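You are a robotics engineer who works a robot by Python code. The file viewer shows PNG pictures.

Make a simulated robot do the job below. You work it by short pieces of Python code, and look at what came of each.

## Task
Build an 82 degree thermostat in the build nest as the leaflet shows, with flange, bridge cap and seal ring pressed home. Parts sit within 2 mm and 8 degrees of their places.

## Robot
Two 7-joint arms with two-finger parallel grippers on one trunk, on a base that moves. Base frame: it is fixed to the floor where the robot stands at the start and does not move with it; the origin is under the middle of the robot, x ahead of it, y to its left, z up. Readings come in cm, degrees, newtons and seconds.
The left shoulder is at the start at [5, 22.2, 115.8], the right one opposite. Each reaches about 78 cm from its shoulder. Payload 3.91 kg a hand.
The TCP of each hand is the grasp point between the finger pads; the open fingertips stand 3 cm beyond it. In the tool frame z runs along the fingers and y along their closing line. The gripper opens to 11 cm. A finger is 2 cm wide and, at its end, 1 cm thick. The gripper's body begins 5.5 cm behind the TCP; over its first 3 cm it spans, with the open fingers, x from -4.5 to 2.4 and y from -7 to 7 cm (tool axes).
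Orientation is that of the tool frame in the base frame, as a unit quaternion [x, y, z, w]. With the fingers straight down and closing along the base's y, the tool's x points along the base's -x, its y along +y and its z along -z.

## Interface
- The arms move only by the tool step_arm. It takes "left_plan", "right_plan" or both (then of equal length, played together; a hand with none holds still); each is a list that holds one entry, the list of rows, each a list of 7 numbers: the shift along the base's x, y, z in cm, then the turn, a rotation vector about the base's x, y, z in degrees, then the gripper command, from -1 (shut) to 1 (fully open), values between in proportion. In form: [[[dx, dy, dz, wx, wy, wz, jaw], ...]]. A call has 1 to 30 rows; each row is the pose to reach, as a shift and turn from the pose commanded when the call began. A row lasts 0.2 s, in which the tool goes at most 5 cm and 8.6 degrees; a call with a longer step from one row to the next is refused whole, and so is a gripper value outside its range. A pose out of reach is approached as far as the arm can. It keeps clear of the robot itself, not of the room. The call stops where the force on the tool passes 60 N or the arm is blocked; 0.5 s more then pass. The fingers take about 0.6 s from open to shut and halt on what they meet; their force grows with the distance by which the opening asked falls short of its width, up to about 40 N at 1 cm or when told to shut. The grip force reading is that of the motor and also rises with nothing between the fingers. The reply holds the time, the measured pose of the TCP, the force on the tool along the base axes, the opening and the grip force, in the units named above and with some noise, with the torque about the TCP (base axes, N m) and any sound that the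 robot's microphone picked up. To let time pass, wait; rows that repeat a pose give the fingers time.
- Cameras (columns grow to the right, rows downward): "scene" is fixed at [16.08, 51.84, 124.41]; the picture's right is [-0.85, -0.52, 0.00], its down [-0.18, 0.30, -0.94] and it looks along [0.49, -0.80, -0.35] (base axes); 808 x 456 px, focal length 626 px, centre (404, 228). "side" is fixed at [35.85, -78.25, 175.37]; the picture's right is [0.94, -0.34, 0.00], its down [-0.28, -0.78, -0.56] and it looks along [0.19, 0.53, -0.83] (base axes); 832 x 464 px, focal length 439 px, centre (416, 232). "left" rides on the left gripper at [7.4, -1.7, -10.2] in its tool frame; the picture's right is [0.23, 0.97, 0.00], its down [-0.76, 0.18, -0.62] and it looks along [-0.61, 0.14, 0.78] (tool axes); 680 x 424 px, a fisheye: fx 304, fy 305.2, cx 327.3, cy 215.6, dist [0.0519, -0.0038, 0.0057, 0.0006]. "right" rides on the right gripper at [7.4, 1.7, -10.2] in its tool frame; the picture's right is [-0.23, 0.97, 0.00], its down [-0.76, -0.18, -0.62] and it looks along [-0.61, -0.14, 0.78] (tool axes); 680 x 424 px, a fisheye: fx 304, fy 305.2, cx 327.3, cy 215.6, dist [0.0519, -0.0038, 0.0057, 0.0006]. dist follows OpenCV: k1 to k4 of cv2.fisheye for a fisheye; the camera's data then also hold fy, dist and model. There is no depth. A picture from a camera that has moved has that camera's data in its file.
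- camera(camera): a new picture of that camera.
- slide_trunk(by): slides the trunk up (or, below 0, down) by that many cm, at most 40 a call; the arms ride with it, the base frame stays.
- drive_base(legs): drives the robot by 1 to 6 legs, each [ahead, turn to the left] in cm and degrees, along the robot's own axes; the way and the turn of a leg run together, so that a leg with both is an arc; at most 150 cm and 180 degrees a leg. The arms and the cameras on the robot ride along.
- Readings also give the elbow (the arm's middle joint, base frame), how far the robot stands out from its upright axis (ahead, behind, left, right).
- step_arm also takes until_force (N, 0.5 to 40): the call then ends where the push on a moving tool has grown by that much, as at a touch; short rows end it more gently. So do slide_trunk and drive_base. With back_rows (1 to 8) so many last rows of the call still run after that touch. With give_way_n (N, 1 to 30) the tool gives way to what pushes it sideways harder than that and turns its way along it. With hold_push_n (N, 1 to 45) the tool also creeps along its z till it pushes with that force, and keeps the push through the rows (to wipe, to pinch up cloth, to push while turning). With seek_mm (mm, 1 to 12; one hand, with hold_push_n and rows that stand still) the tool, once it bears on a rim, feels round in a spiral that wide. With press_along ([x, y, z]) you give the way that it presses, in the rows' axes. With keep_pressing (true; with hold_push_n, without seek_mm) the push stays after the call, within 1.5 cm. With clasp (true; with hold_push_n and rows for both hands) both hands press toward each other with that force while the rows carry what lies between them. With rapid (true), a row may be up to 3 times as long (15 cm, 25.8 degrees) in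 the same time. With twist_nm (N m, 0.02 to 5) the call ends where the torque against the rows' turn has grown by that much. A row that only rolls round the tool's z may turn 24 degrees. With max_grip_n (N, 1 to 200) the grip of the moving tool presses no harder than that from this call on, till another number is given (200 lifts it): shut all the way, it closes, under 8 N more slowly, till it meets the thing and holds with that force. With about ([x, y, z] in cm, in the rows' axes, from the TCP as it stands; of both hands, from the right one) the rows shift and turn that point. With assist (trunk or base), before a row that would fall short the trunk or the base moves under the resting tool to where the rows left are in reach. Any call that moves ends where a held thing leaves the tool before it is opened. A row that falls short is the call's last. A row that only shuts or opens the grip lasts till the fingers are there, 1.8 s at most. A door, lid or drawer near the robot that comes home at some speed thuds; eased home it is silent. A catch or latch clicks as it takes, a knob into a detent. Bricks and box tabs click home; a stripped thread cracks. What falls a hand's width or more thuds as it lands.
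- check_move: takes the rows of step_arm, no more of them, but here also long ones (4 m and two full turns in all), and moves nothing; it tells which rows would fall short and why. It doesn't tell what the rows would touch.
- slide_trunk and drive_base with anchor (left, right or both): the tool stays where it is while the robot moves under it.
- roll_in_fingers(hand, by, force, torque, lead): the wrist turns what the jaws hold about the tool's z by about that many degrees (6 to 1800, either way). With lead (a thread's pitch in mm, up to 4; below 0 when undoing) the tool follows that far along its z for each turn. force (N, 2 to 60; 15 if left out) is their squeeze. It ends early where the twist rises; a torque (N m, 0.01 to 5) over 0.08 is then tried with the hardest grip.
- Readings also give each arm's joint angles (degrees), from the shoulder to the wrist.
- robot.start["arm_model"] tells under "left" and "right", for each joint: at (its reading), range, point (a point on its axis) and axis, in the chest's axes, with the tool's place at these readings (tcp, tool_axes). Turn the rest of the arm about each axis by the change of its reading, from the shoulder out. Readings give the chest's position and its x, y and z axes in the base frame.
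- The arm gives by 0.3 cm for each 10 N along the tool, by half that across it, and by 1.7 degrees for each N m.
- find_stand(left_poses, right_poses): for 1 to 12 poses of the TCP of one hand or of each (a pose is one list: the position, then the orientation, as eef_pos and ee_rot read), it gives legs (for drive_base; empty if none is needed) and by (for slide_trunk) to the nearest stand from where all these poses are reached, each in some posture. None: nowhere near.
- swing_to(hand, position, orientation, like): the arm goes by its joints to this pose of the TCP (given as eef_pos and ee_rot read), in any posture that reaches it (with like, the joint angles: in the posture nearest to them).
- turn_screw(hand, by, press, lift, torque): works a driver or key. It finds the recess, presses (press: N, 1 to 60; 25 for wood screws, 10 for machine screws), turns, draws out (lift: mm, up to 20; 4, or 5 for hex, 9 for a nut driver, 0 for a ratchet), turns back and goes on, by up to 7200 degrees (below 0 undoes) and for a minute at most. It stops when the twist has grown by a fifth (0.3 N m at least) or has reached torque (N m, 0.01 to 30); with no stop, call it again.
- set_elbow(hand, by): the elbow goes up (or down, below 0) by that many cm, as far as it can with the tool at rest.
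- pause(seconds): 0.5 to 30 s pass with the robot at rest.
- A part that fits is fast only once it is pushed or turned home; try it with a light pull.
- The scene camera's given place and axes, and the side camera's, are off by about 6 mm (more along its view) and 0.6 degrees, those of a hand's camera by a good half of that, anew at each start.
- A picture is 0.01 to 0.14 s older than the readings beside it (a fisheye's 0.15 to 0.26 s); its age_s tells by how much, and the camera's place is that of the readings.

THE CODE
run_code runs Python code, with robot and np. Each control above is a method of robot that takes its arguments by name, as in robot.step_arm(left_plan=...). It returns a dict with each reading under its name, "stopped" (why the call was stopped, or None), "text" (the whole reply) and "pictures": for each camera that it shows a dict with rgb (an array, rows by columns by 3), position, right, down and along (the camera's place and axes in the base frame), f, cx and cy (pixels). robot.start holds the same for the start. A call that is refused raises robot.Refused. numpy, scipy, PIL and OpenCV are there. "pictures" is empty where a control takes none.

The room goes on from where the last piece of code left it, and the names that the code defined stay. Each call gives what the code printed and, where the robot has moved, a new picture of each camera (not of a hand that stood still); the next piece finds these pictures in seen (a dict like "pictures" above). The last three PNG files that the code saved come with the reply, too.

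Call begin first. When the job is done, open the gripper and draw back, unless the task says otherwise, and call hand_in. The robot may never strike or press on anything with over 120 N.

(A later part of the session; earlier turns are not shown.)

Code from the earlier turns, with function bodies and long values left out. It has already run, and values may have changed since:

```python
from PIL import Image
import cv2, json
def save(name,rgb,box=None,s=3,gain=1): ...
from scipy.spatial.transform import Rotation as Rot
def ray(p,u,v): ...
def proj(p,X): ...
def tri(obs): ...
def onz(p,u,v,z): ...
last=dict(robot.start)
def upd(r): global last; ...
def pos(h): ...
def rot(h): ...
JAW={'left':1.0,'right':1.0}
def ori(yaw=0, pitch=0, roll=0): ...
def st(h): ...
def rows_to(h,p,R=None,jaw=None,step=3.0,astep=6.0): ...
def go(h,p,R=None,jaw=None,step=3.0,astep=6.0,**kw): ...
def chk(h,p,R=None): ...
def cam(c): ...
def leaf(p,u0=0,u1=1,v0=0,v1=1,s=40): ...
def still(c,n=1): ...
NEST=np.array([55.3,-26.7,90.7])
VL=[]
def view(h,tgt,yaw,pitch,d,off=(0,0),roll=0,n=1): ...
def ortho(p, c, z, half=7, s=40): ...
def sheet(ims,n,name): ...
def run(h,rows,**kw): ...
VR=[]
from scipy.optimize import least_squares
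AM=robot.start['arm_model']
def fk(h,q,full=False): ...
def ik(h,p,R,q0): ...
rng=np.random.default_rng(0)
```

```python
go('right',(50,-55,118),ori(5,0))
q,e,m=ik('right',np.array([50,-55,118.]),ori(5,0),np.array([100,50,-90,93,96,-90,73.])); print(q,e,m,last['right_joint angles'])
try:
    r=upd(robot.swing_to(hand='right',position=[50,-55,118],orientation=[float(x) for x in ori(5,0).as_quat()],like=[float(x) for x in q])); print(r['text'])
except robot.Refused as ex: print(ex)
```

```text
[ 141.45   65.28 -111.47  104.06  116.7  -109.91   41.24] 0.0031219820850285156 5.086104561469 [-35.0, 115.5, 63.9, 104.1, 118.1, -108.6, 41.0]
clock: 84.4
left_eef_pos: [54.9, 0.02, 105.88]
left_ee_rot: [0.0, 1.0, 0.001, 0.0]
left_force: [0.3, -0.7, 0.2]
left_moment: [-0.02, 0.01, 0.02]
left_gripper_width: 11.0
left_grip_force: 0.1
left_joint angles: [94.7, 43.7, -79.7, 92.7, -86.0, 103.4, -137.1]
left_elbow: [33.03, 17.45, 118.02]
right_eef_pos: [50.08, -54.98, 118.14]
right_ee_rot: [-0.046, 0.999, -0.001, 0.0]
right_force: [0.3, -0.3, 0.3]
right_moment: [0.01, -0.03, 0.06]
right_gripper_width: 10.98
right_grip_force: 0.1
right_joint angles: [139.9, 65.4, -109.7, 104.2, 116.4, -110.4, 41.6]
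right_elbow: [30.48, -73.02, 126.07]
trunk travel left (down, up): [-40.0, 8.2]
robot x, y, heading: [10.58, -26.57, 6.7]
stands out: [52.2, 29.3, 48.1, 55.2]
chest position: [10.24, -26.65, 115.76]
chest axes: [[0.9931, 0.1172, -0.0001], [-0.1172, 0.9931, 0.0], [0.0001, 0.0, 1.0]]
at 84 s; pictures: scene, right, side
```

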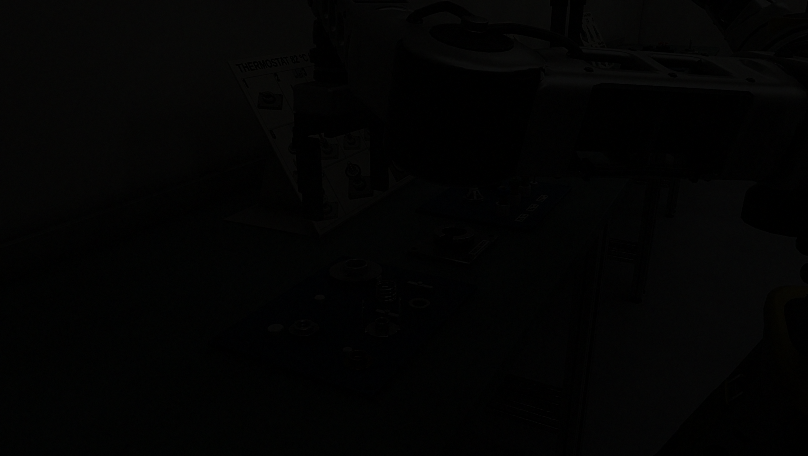

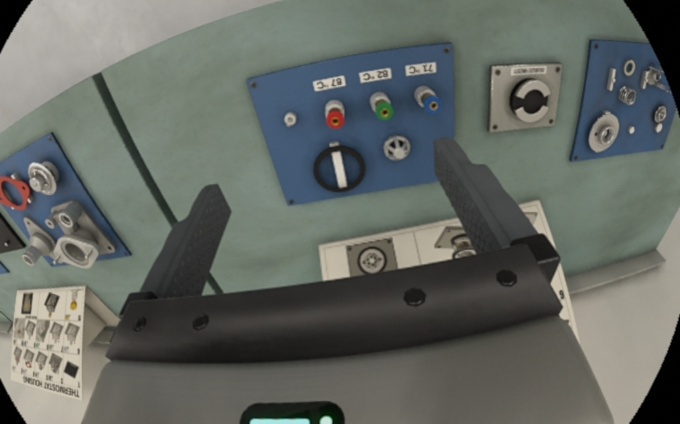

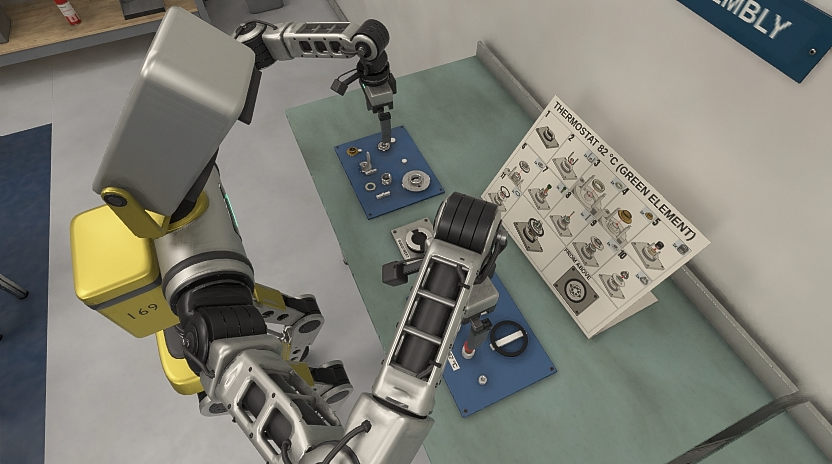

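```python
VR=[VR[0],VR[3],VR[4]]
go('right',(55,-36,104),ori(0,0))
for yaw,pitch,d,off in [(0,0,8,(0,0)),(40,0,8,(0,0)),(80,0,8,(0,0)),(60,25,10,(0,0)),(10,25,12,(0,0)),(0,0,16,(0,0)),(-40,0,9,(0,0)),(0,-15,11,(0,0)),(0,0,12,(2,4)),(0,0,12,(2,-4))]:
    VR.append(view('right',NEST,yaw,pitch,d,off)); st('right')
sheet([ortho(p,NEST,89.4,8,20) for p in VR],5,'a.png')
```

```text
right pos [ 55.48 -26.62  98.59] yaw/pitch/roll [ 0.   -0.   -0.11] F [-0.6, 0.8, -0.2] M [0.02, 0.0, -0.01] w 10.98 g 0.1 stop None
right pos [ 55.28 -26.69  98.68] yaw/pitch/roll [40.24  0.04  0.11] F [0.5, -0.3, 0.9] M [-0.05, 0.01, -0.02] w 10.98 g 0.0 stop None
right pos [ 55.31 -26.67  98.86] yaw/pitch/roll [80.02 -0.13 -0.34] F [0.2, -0.1, -0.1] M [-0.06, -0.03, 0.01] w 10.98 g 0.0 stop None
right pos [ 53.19 -30.48  99.78] yaw/pitch/roll [60.12 25.23  0.22] F [0.2, 0.5, 0.6] M [0.01, 0.02, 0.01] w 10.98 g 0.1 stop None
right pos [ 50.27 -27.51 101.43] yaw/pitch/roll [ 9.88 24.69 -0.05] F [-0.8, 0.1, 0.0] M [0.02, -0.02, 0.0] w 10.98 g 0.0 stop None
right pos [ 55.37 -26.67 106.7 ] yaw/pitch/roll [-0.11 -0.    0.11] F [0.1, 0.9, 0.0] M [0.02, 0.02, 0.0] w 10.98 g 0.1 stop None
right pos [ 55.21 -26.66  99.68] yaw/pitch/roll [-39.88  -0.03  -0.25] F [-0.1, -0.4, -0.1] M [-0.06, 0.0, 0.01] w 10.98 g 0.1 stop None
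right pos [ 58.24 -26.69 101.34] yaw/pitch/roll [  0.27 -14.82   0.27] F [0.2, 1.2, -0.1] M [-0.04, -0.02, 0.02] w 10.98 g 0.1 stop None
right pos [ 57.31 -30.75 102.59] yaw/pitch/roll [ 0.   -0.11  0.  ] F [-0.1, -1.3, -0.4] M [-0.02, 0.04, -0.02] w 10.98 g 0.0 stop None
right pos [ 57.01 -22.6  102.8 ] yaw/pitch/roll [ 0.   -0.   -0.11] F [0.6, -0.2, 0.0] M [0.02, 0.01, -0.01] w 10.98 g 0.0 stop None
at 108 s; pictures: scene, right, side, a.png
```

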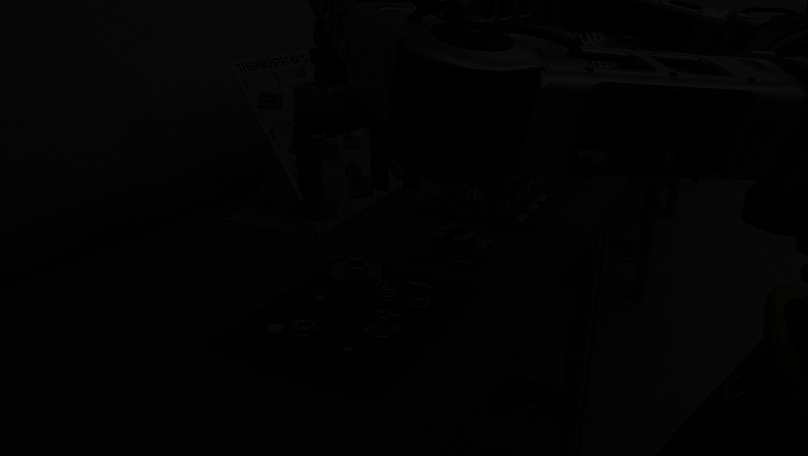

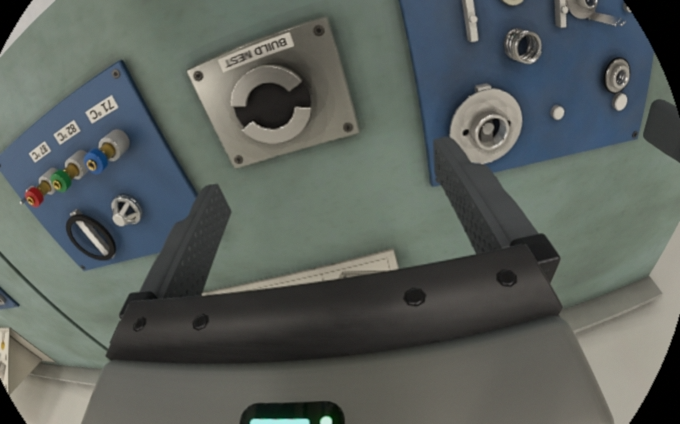

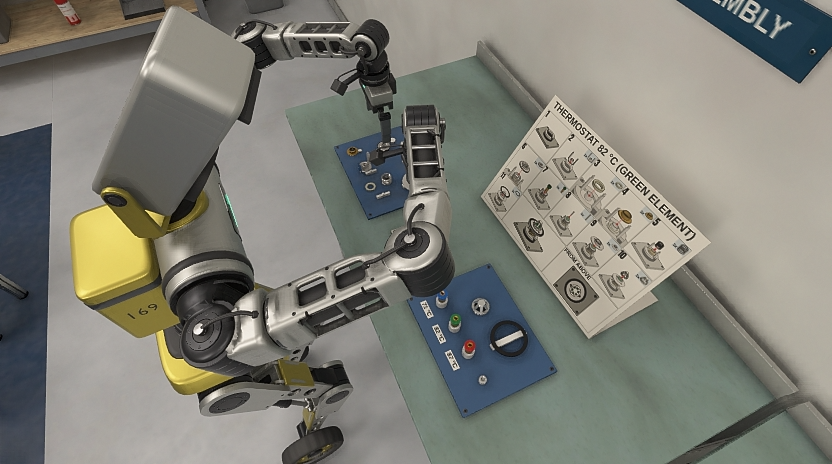

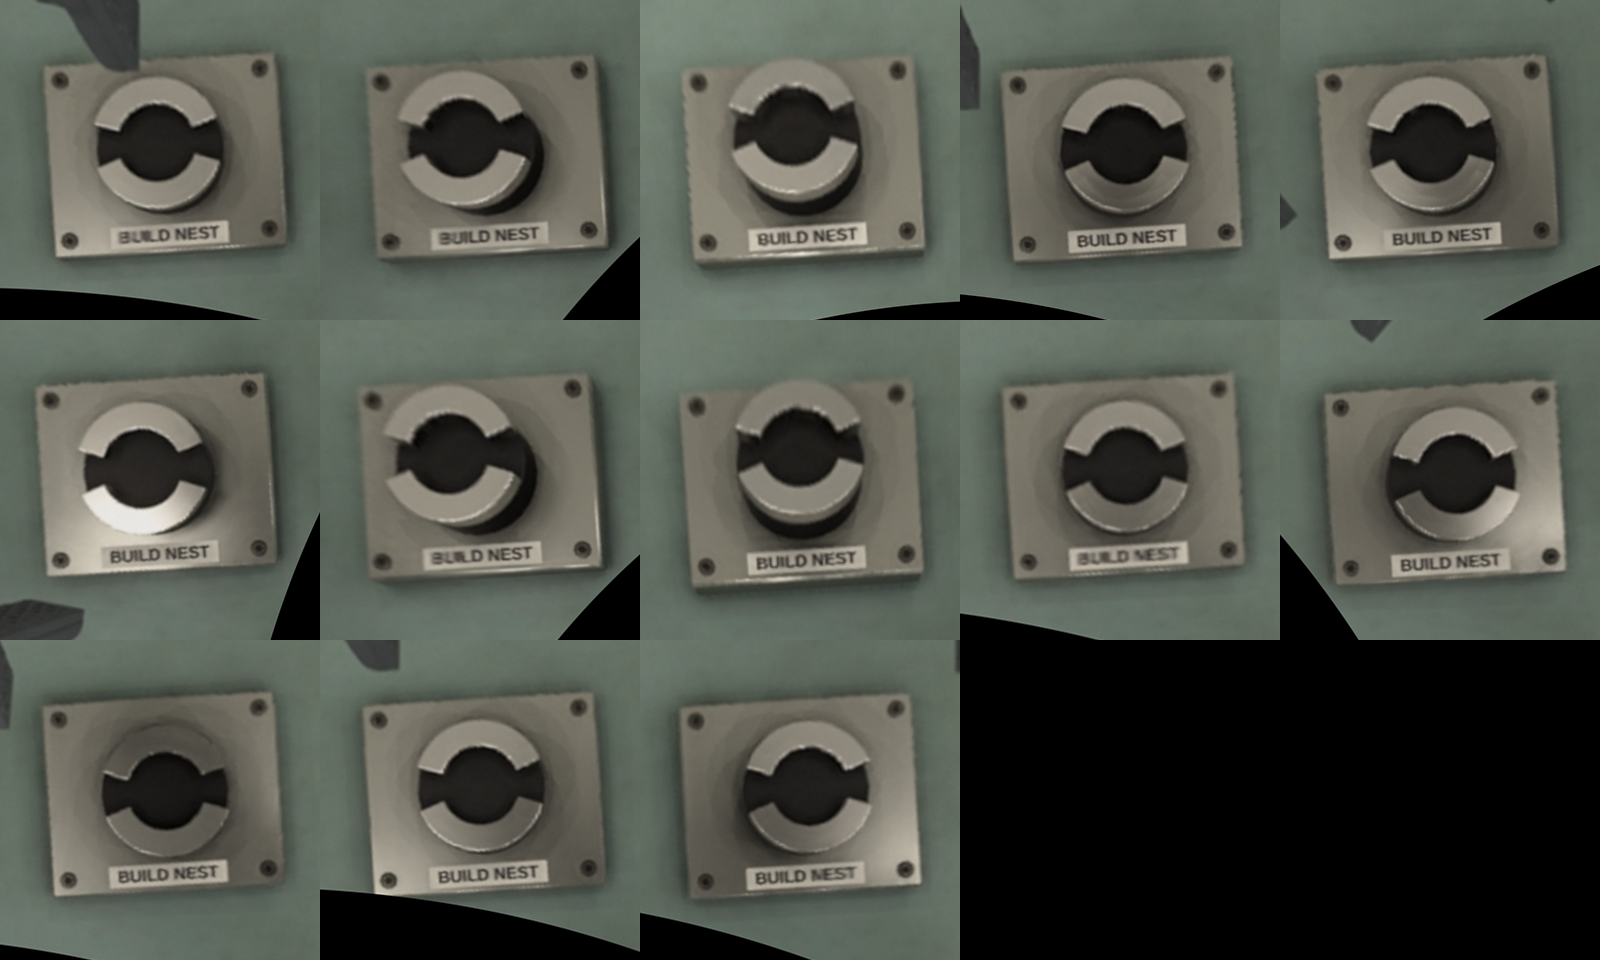

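```python
go('right',(55,-48,106),ori(4,0))
def blob(p,c,z,r=0.42,search=0.8,dark=True,s=40):
    half=search+r*2
    half=np.ceil(half*s)/s
    im=ortho(p,c,z,half,s).astype(np.float32).mean(2)
    k=int(r*s*1.4); a=np.arange(-k,k+1)/s; d=np.hypot(*np.meshgrid(a,a))
    t=np.clip((d-r)*s/3,-1,1).astype(np.float32)
    if not dark: t=-t
    m=cv2.matchTemplate(im,t,cv2.TM_CCOEFF_NORMED)
    i,j=np.unravel_index(m.argmax(),m.shape)
    if not(0<i<m.shape[0]-1 and 0<j<m.shape[1]-1): return None,0
    di=0.5*(m[i-1,j]-m[i+1,j])/(m[i-1,j]-2*m[i,j]+m[i+1,j]); dj=0.5*(m[i,j-1]-m[i,j+1])/(m[i,j-1]-2*m[i,j]+m[i,j+1])
    X=np.array([c[0]+half-(i+di+k)/s,c[1]+half-(j+dj+k)/s,z])
    return X,m.max()
SC0=[NEST[:2]+np.array([(192-v)/24,(192-u)/24]) for u,v in [(72,108),(310,90),(85,298),(324,282)]]
OBS=[]
for h,V in (('left',VL),('right',VR)):
    for vi,p in enumerate(V):
        for k,c in enumerate(SC0):
            X,sc=blob(p,c,89.4)
            if X is not None and sc>0.7: OBS.append((h,p,k,proj(p,X)))
print(len(OBS))
def corr(p,c):
    B=np.array([p['right'],p['down'],p['along']]).T
    B2=B@Rot.from_rotvec(np.radians(c[3:6])).as_matrix()
    q=dict(p); q['position']=p['position']+B@c[:3]; q['right'],q['down'],q['along']=B2.T
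    return q
def res(x,prior=True):
    c={'left':x[:6],'right':x[6:12]}; X=x[12:].reshape(-1,3)
    r=np.concatenate([proj(corr(p,c[h]),X[k])-uv for h,p,k,uv in OBS])
    return np.r_[r,0.3*x[:12]/0.3] if prior else r
x0=np.r_[np.zeros(12),np.array([[*c,89.4] for c in SC0]).ravel()]
s=least_squares(res,x0,loss='soft_l1',f_scale=0.5)
print(s.x[:12].reshape(2,6)); X=s.x[12:].reshape(-1,3); print(X, X.mean(0))
r=res(s.x,False).reshape(-1,2); print('rms',np.sqrt((r**2).mean()))
for (h,p,k,uv),e in zip(OBS,r): print(h[0],k,e,end='\n' if k==3 else ' | ')
print(np.linalg.norm(X[0]-X[1]),np.linalg.norm(X[2]-X[3]),np.linalg.norm(X[0]-X[2]))
print(np.sqrt(np.diag(np.linalg.inv(s.jac.T@s.jac)))*0.3)
```

```text
96
[[ 0.11  0.18  0.21 -0.2   0.15  0.57]
 [ 0.15 -0.21 -0.15  0.36  0.26 -0.23]]
[[ 59.1  -21.17  88.82]
 [ 59.77 -31.35  88.84]
 [ 50.92 -21.73  88.89]
 [ 51.59 -31.89  88.88]] [ 55.34 -26.53  88.86]
rms 0.8525283245977895
l 0 [0.39 0.28] | l 1 [0.71 0.24] | l 2 [0.53 0.62] | l 3 [0.59 0.32]
l 0 [ 0.52 -0.35] | l 1 [ 0.53 -0.6 ] | l 2 [ 0.9  -0.64] | l 3 [ 0.49 -0.74]
l 0 [-0.36  0.19] | l 1 [-0.02  0.39] | l 2 [-0.62  0.19] | l 3 [-0.11  0.87]
l 0 [-1.29  1.99] | l 1 [-1.08  1.7 ] | l 2 [-1.28  2.  ] | l 3 [-0.79  2.06]
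l 0 [ 0.11 -0.6 ] | l 1 [ 0.05 -0.02] | l 2 [-0.73 -0.51] | l 3 [-0.35  0.06]
l 0 [-0.52 -0.06] | l 1 [-0.79  0.05] | l 2 [-0.65 -0.02] | l 3 [-1.06 -0.11]
l 0 [-0.19 -0.2 ] | l 1 [-0.07  0.04] | l 2 [-0.42 -0.01] | l 3 [-0.53  0.14]
l 0 [-0.06 -0.79] | l 1 [-0.18 -0.92] | l 2 [-0.25 -0.81] | l 3 [-0.32 -1.13]
l 0 [ 0.29 -0.34] | l 1 [ 0.48 -0.21] | l 2 [0.3  0.01] | l 3 [ 0.36 -0.07]
l 0 [0.02 0.27] | l 1 [0.4  0.47] | l 2 [-0.09  0.68] | l 3 [0.4  0.57]
l 0 [1.61 0.02] | l 1 [ 1.04 -0.14] | l 2 [ 1.56 -0.44] | l 3 [ 0.82 -1.  ]
r 0 [-0.55 -0.28] | r 1 [-0.43 -0.18] | r 2 [-0.71 -0.39] | r 3 [-0.34 -0.47]
r 0 [1.55 2.06] | r 1 [2.18 1.85] | r 2 [1.55 2.51] | r 3 [2.45 2.67]
r 0 [ 0.7  -0.04] | r 1 [ 0.44 -0.31] | r 2 [ 0.86 -0.27] | r 3 [ 0.57 -0.77]
r 0 [-0.02  1.25] | r 1 [-0.    0.89] | r 2 [0.35 1.12] | r 3 [0.08 0.85]
r 0 [-1.9   0.72] | r 1 [-1.6   0.51] | r 2 [-2.04  0.79] | r 3 [-2.03  0.75]
r 0 [-0.22 -0.08] | r 1 [-0.22 -0.46] | r 2 [-0.04 -0.01] | r 3 [ 0.05 -0.18]
r 0 [-0.95 -0.78] | r 1 [-1.05 -1.45] | r 2 [-1.08 -0.81] | r 3 [-1.15 -1.6 ]
r 0 [-0.62  0.81] | r 1 [-0.63  0.5 ] | r 2 [-0.79  1.  ] | r 3 [-0.4   0.49]
r 0 [0.41 0.22] | r 1 [0.39 0.22] | r 2 [0.6  0.13] | r 3 [0.34 0.2 ]
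r 0 [ 1.36 -0.64] | r 1 [ 1.49 -0.54] | r 2 [ 2.07 -0.72] | r 3 [ 2.08 -0.63]
r 0 [ 0.43 -0.2 ] | r 1 [ 0.58 -0.32] | r 2 [0.53 0.17] | r 3 [1.08 0.23]
r 0 [-0.49 -0.24] | r 1 [-0.33 -0.39] | r 2 [-0.45 -0.27] | r 3 [ 0.04 -0.5 ]
r 0 [-0.16 -0.14] | r 1 [-0.23 -0.2 ] | r 2 [-0.05 -0.19] | r 3 [-0.13 -0.06]
10.198974122458665 10.18652217340395 8.20480059653517
[0.05 0.05 0.04 0.11 0.11 0.09 0.05 0.05 0.04 0.12 0.11 0.08 0.02 0.02 0.03 0.02 0.02 0.03 0.02 0.02 0.03 0.01 0.01 0.03]
at 110 s; pictures: scene, right, side
```

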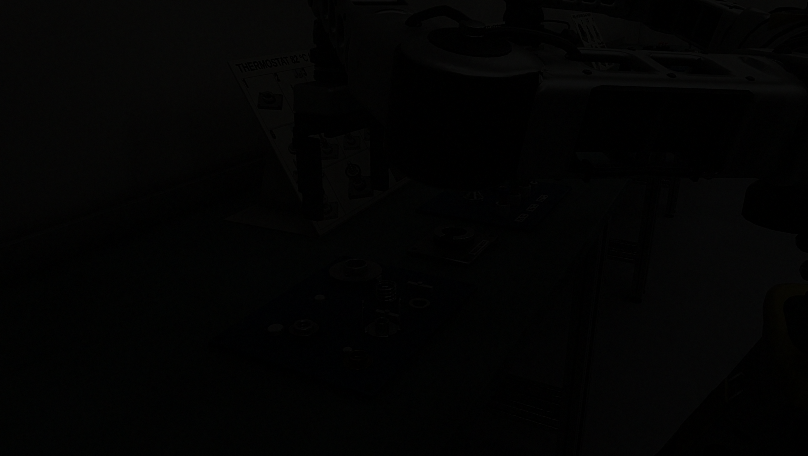

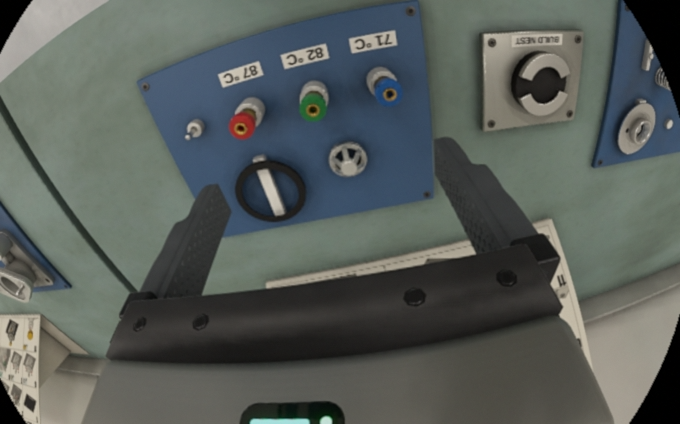

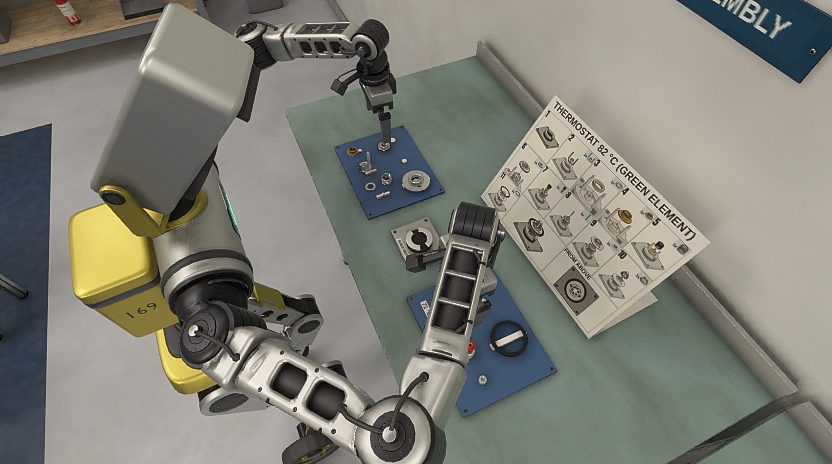

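```python
CAL={'left':s.x[:6].copy(),'right':s.x[6:12].copy()}
SCR=X.copy(); NC=X.mean(0); NYAW=3.8
def shot(h,n=1):
    p=still(h,n); q=corr(p,CAL[h]); q['raw']=p; q['h']=h; return q
def view(h,tgt,yaw,pitch,d,off=(0,0),roll=0,n=1):
    R=ori(yaw,pitch,roll)
    go(h,np.array(tgt,float)-R.apply([off[0],off[1],d]),R)
    return shot(h,n)
from PIL import ImageDraw
def grid(im,c,half,s,stp=1):
    I=Image.fromarray(im); d=ImageDraw.Draw(I)
    for x in np.arange(np.ceil(c[0]-half),c[0]+half,stp):
        v=(c[0]+half-x)*s; d.line([(0,v),(8,v)],fill=(255,255,0)); d.text((10,v-5),'%g'%x,fill=(255,255,0))
    for y in np.arange(np.ceil(c[1]-half),c[1]+half,stp):
        u=(c[1]+half-y)*s; d.line([(u,0),(u,8)],fill=(255,255,0)); d.text((u-6,10),'%g'%y,fill=(255,255,0))
    return np.array(I)
T1=view('left',(54,-2,88.5),4,0,17,(2,0),n=2)
T2=view('right',(57,-50,88.5),4,0,17,(2,0),n=2)
Image.fromarray(grid(ortho(T1,(54,-2),88.6,15,36),(54,-2),15,36)).save('a.png')
Image.fromarray(grid(ortho(T2,(57,-50),88.6,15,36),(57,-50),15,36)).save('b.png')
print(T1['position'],T2['position'])
```

```text
[ 49.02  -3.92 115.65] [ 51.   -48.54 115.65]
at 112 s; pictures: scene, right, left, side, a.png, b.png
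```

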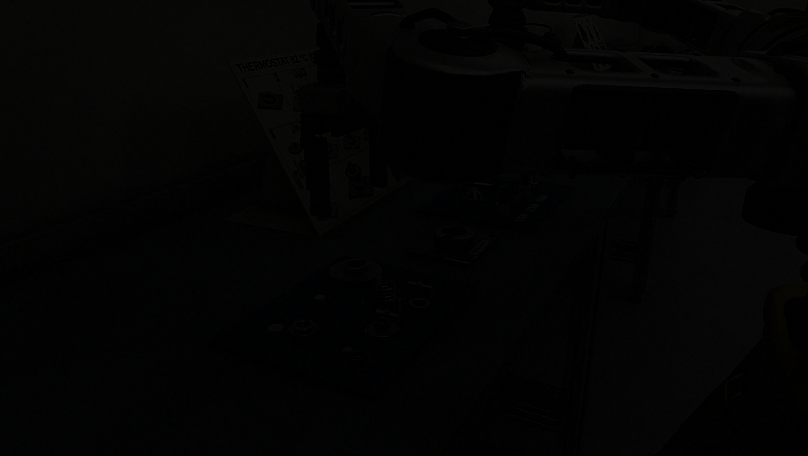

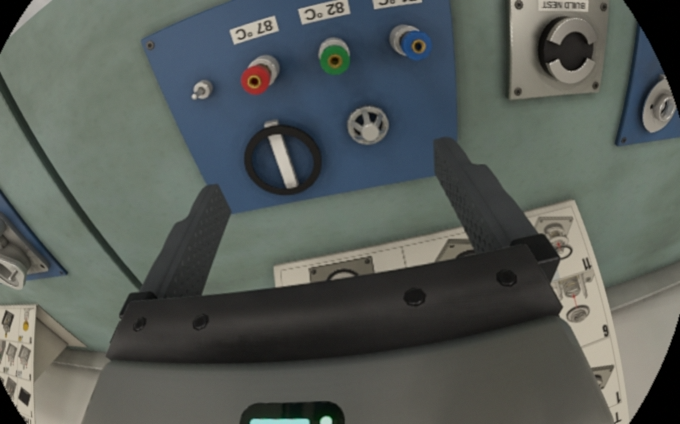

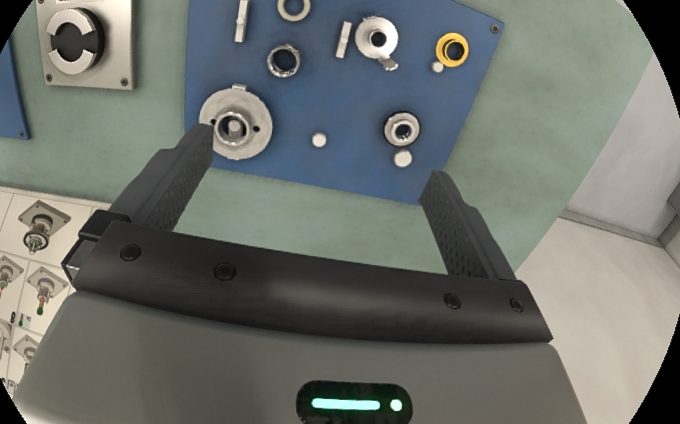

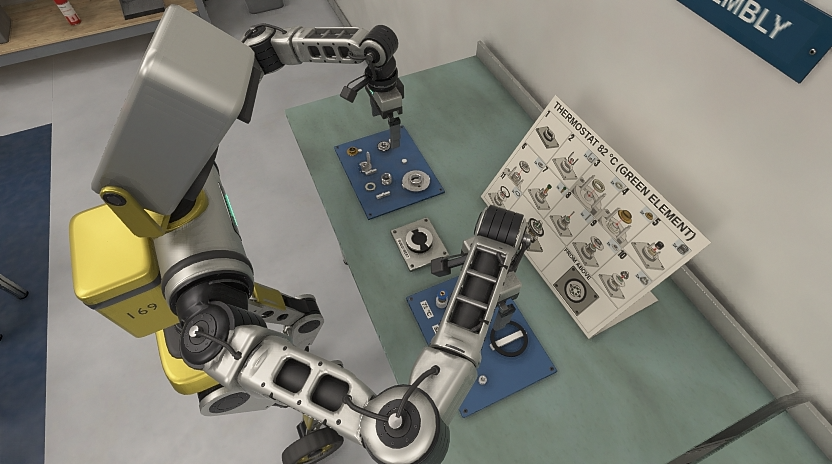

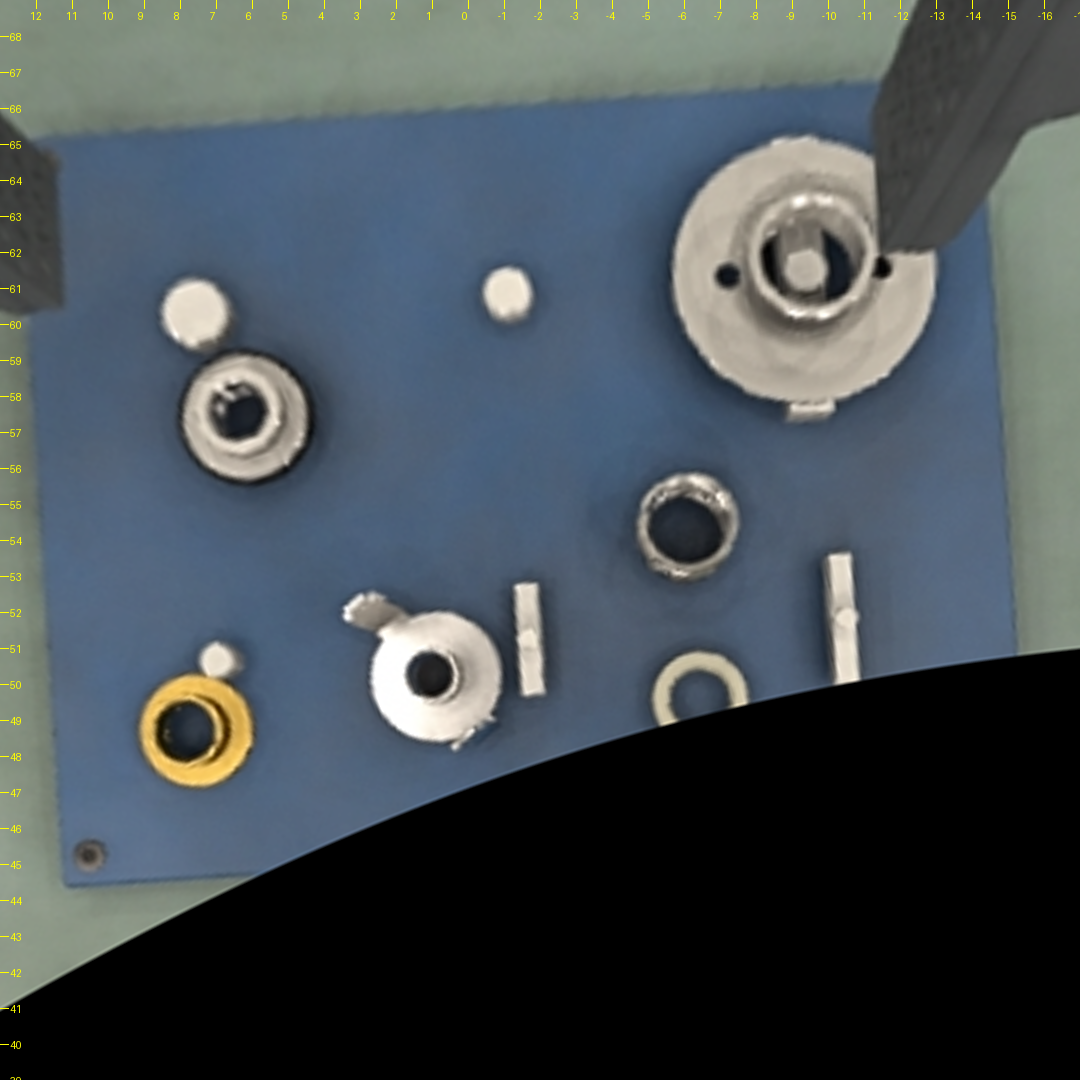

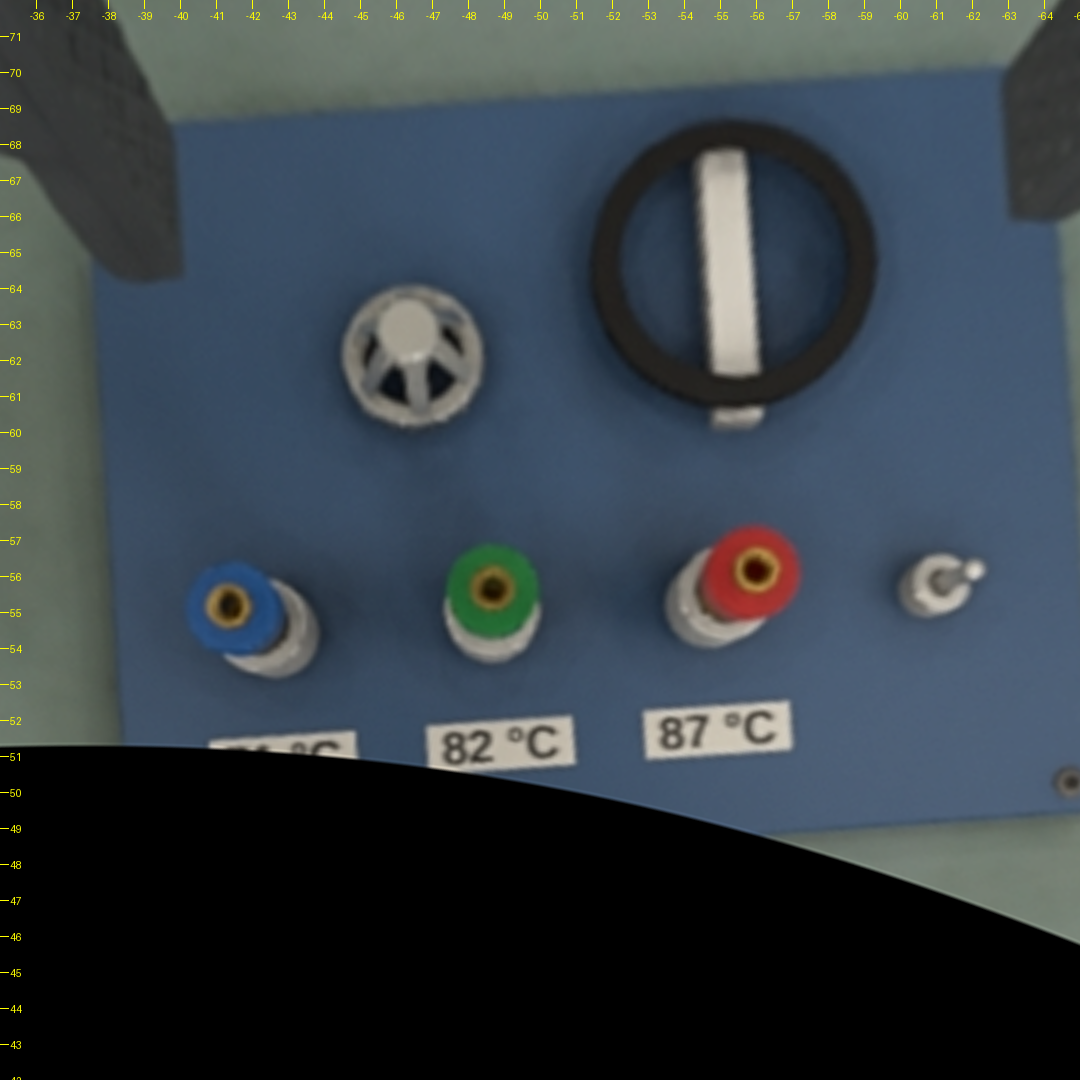

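```python
def vcam(p,T,half=4,s=60):
    T=np.array(T,float); a=T-p['position']; D=np.linalg.norm(a); a/=D
    r=np.cross(a,[0,0,1.]); 
    if np.linalg.norm(r)<0.05: r=np.array([0,-1.,0])-a*(-a[1])
    r/=np.linalg.norm(r); d=np.cross(a,r)
    hw,hh=(half,half) if np.isscalar(half) else half
    W,H=int(2*hw*s),int(2*hh*s)
    v=dict(position=p['position'],right=r,down=d,along=a,f=D*s,cx=W/2,cy=H/2)
    uu,vv=np.meshgrid(np.arange(W),np.arange(H))
    X=T+((uu-W/2)/s)[...,None]*r+((vv-H/2)/s)[...,None]*d
    q=proj(p,X).astype(np.float32)
    v['rgb']=cv2.remap(p['rgb'],q[...,0],q[...,1],cv2.INTER_CUBIC)
    return v
def circ(c,r,R=None,n=72):
    t=np.linspace(0,2*np.pi,n+1); X=np.stack([r*np.cos(t),r*np.sin(t),0*t],-1)
    if R is not None: X=R.apply(X)
    return X+np.array(c,float)
def draw(v,curves,col=(255,0,0),dot=True):
    im=np.ascontiguousarray(v['rgb'])
    for X in curves:
        q=proj(v,np.atleast_2d(X))
        if dot or len(q)==1:
            for u in q: cv2.circle(im,(int(u[0]*16),int(u[1]*16)),16 if len(q)>1 else 32,col,-1,cv2.LINE_AA,4)
        else: cv2.polylines(im,[(q*16).astype(np.int32)],False,col,1,cv2.LINE_AA,4)
    v['rgb']=im; return v
go('left',(52,2,100),ori(4,45)); A1=shot('left',2)
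go('left',(54,-8,100),ori(4,45)); A2=shot('left',2)
go('right',(56,-47,100),ori(4,45)); B1=shot('right',2)
go('right',(57,-58,100),ori(4,45)); B2=shot('right',2)
sheet([vcam(A1,(52,3,89.5),(9,5),70)['rgb'],vcam(A2,(55,-7,89.5),(9,5),70)['rgb']],1,'a.png')
sheet([vcam(B1,(57,-47,90),(9,5),70)['rgb'],vcam(B2,(59,-57,90),(9,5),70)['rgb']],1,'b.png')
```

```text
at 121 s; pictures: scene, right, left, side, a.png, b.png
```

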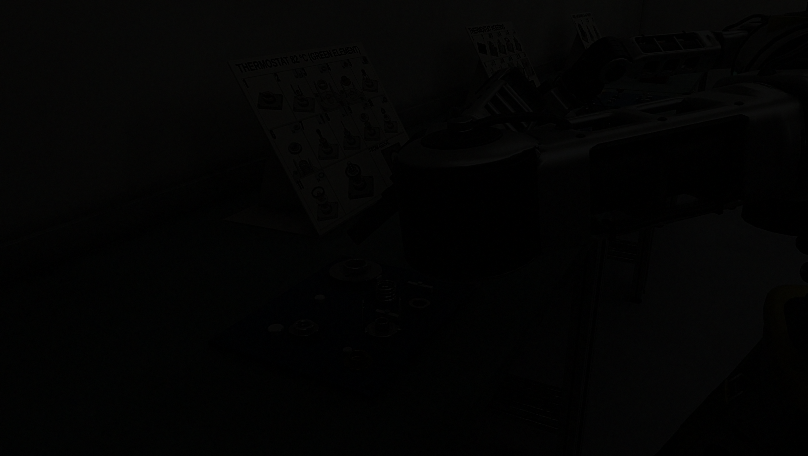

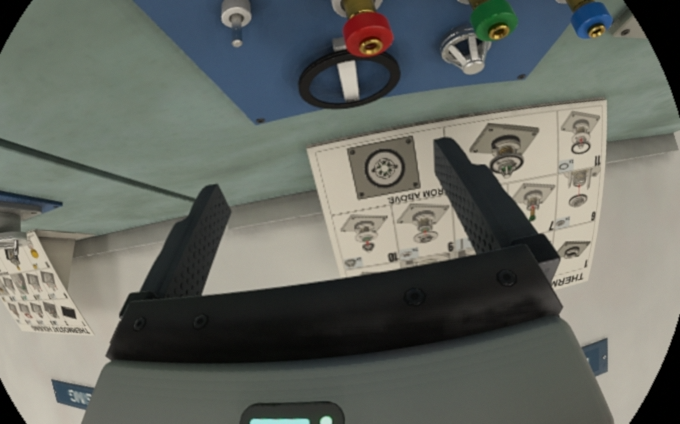

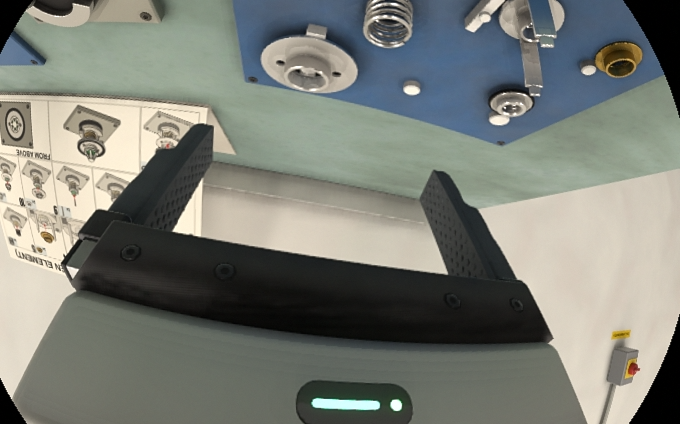

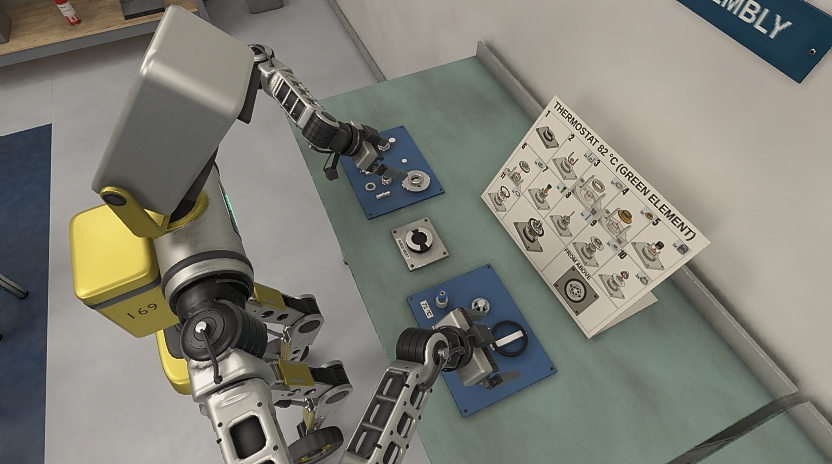

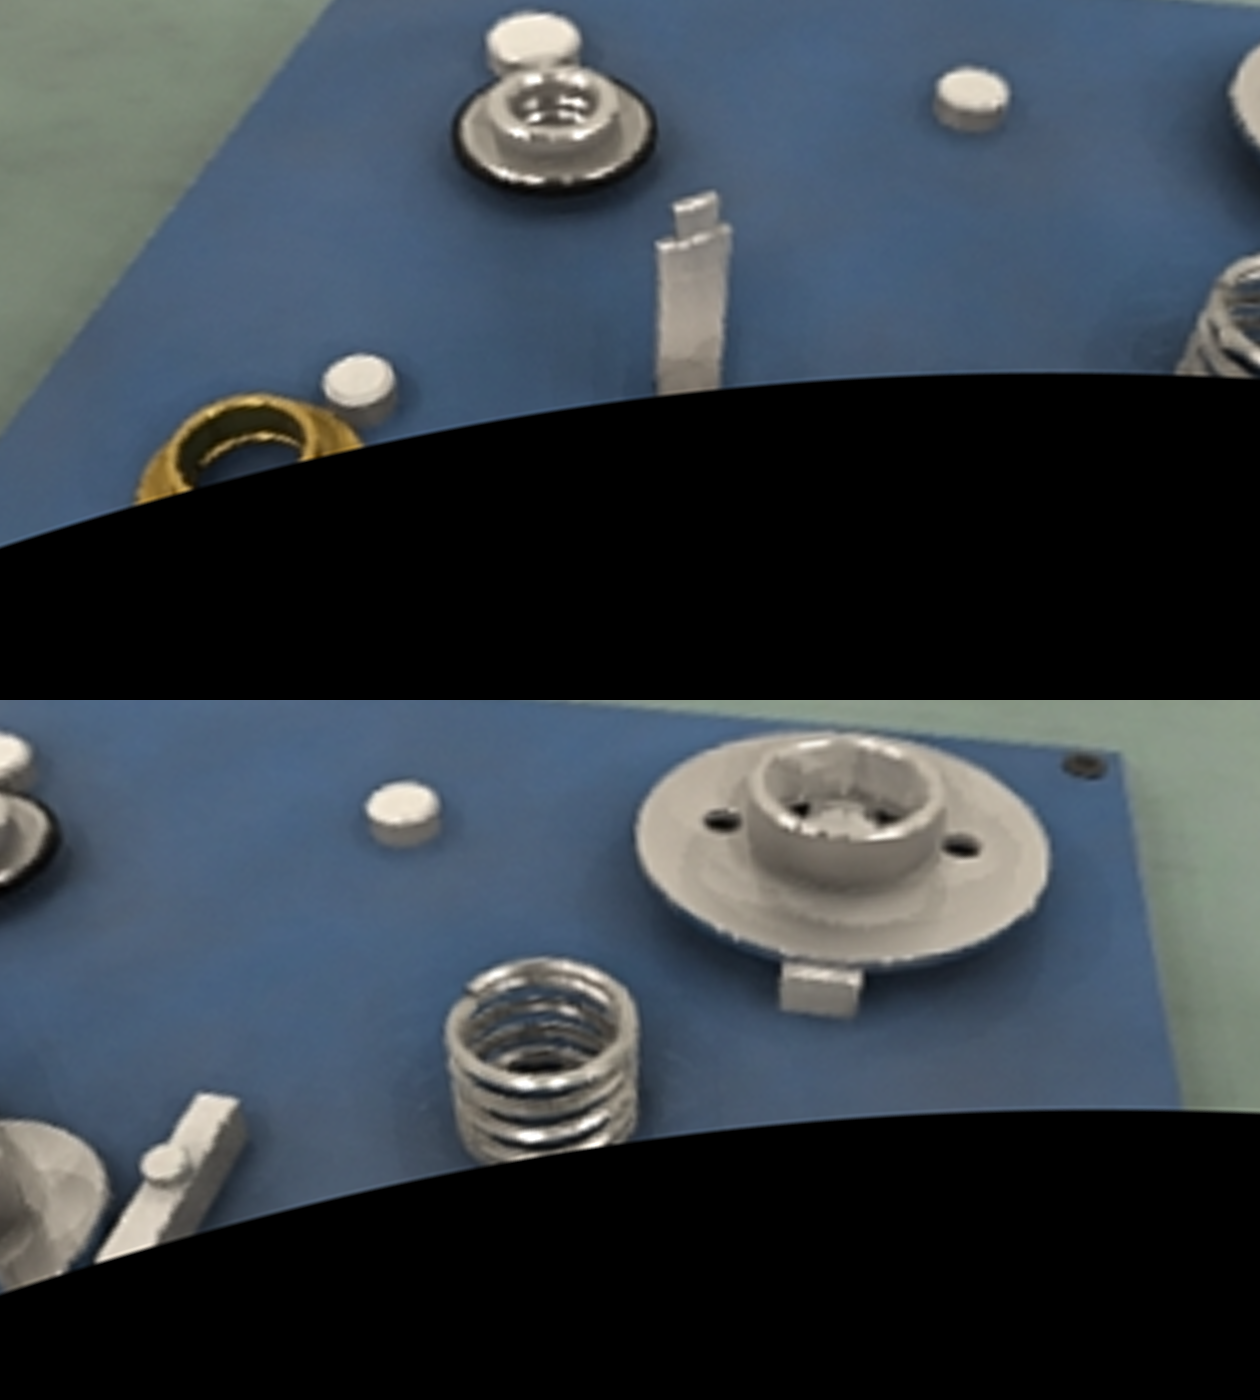

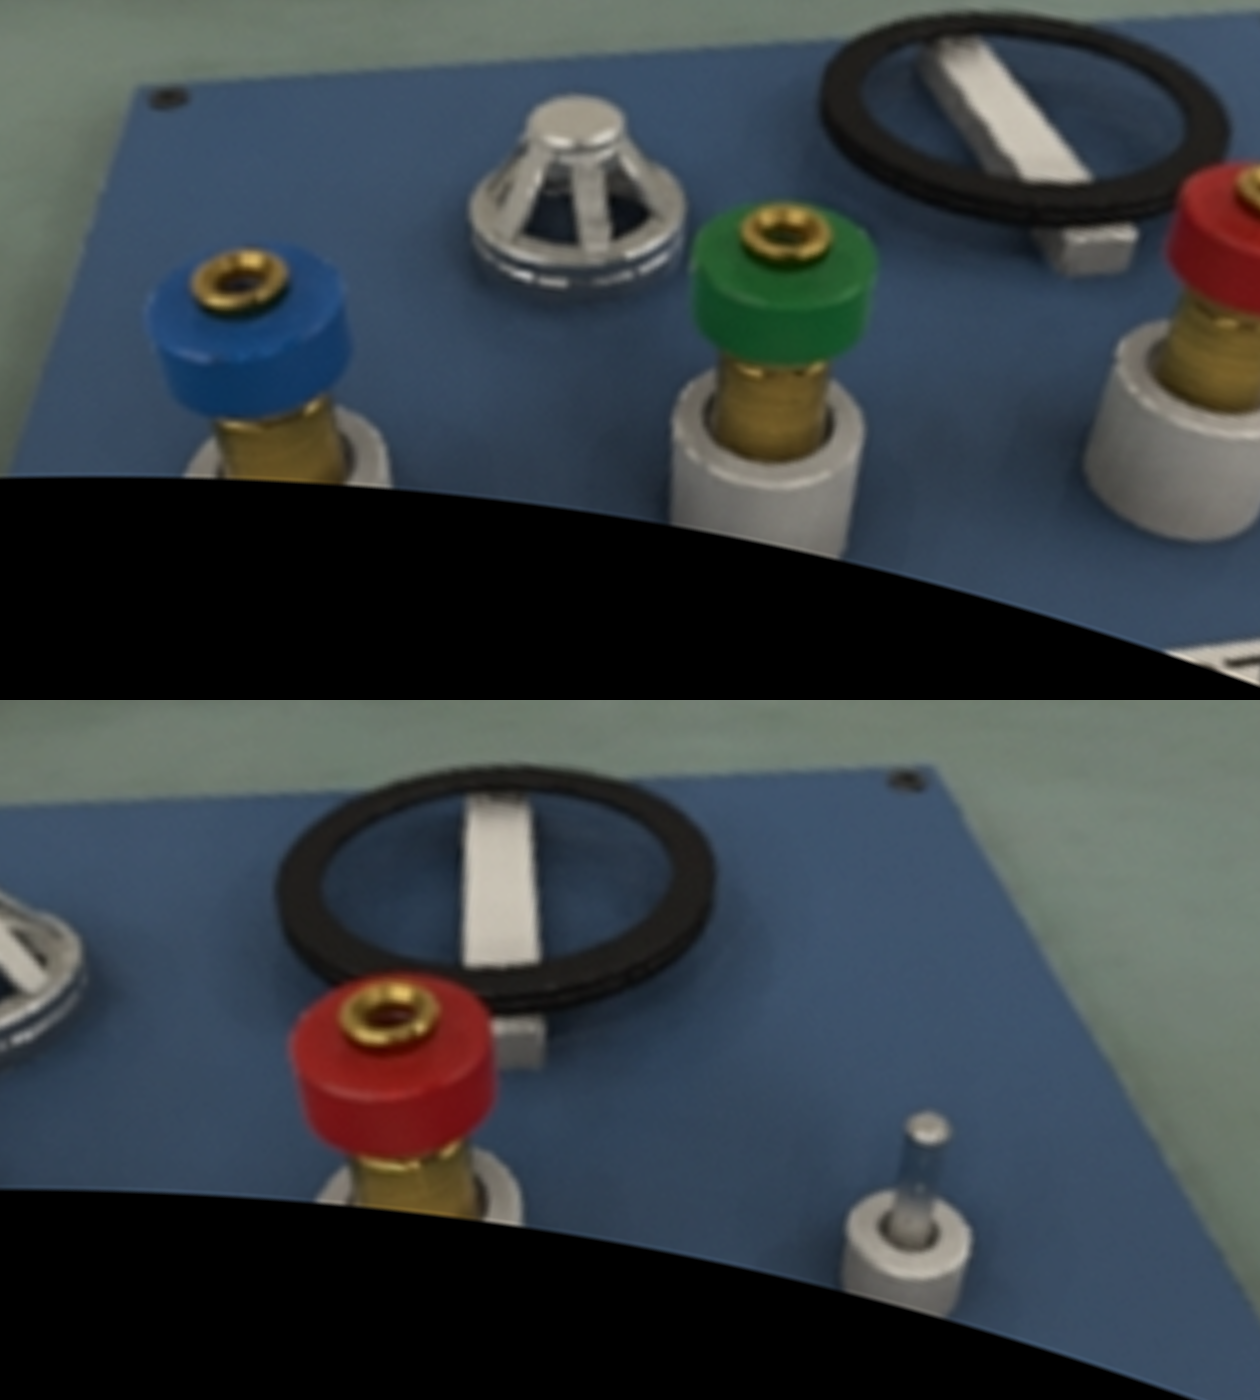

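```python
go('left',(49,-6,98),ori(4,35)); A3=shot('left',2)
go('left',(48,4,98),ori(4,35)); A4=shot('left',2)
go('right',(55,-58,99),ori(4,35)); B3=shot('right',2)
go('right',(54,-49,99),ori(4,35)); B4=shot('right',2)
sheet([vcam(A3,(52,-5,89.5),(9,5),70)['rgb'],vcam(A4,(52,3,89.5),(9,5),70)['rgb']],1,'a.png')
sheet([vcam(B4,(57,-47,90),(9,5),70)['rgb'],vcam(B3,(57,-57,90),(9,5),70)['rgb']],1,'b.png')
go('left',(50,2,102),ori(4,0)); A5=shot('left',2)
Image.fromarray(grid(ortho(A5,(52,0),88.6,11,50),(52,0),11,50)).save('c.png')
```

```text
at 129 s; pictures: scene, right, left, side, a.png, b.png, c.png
```

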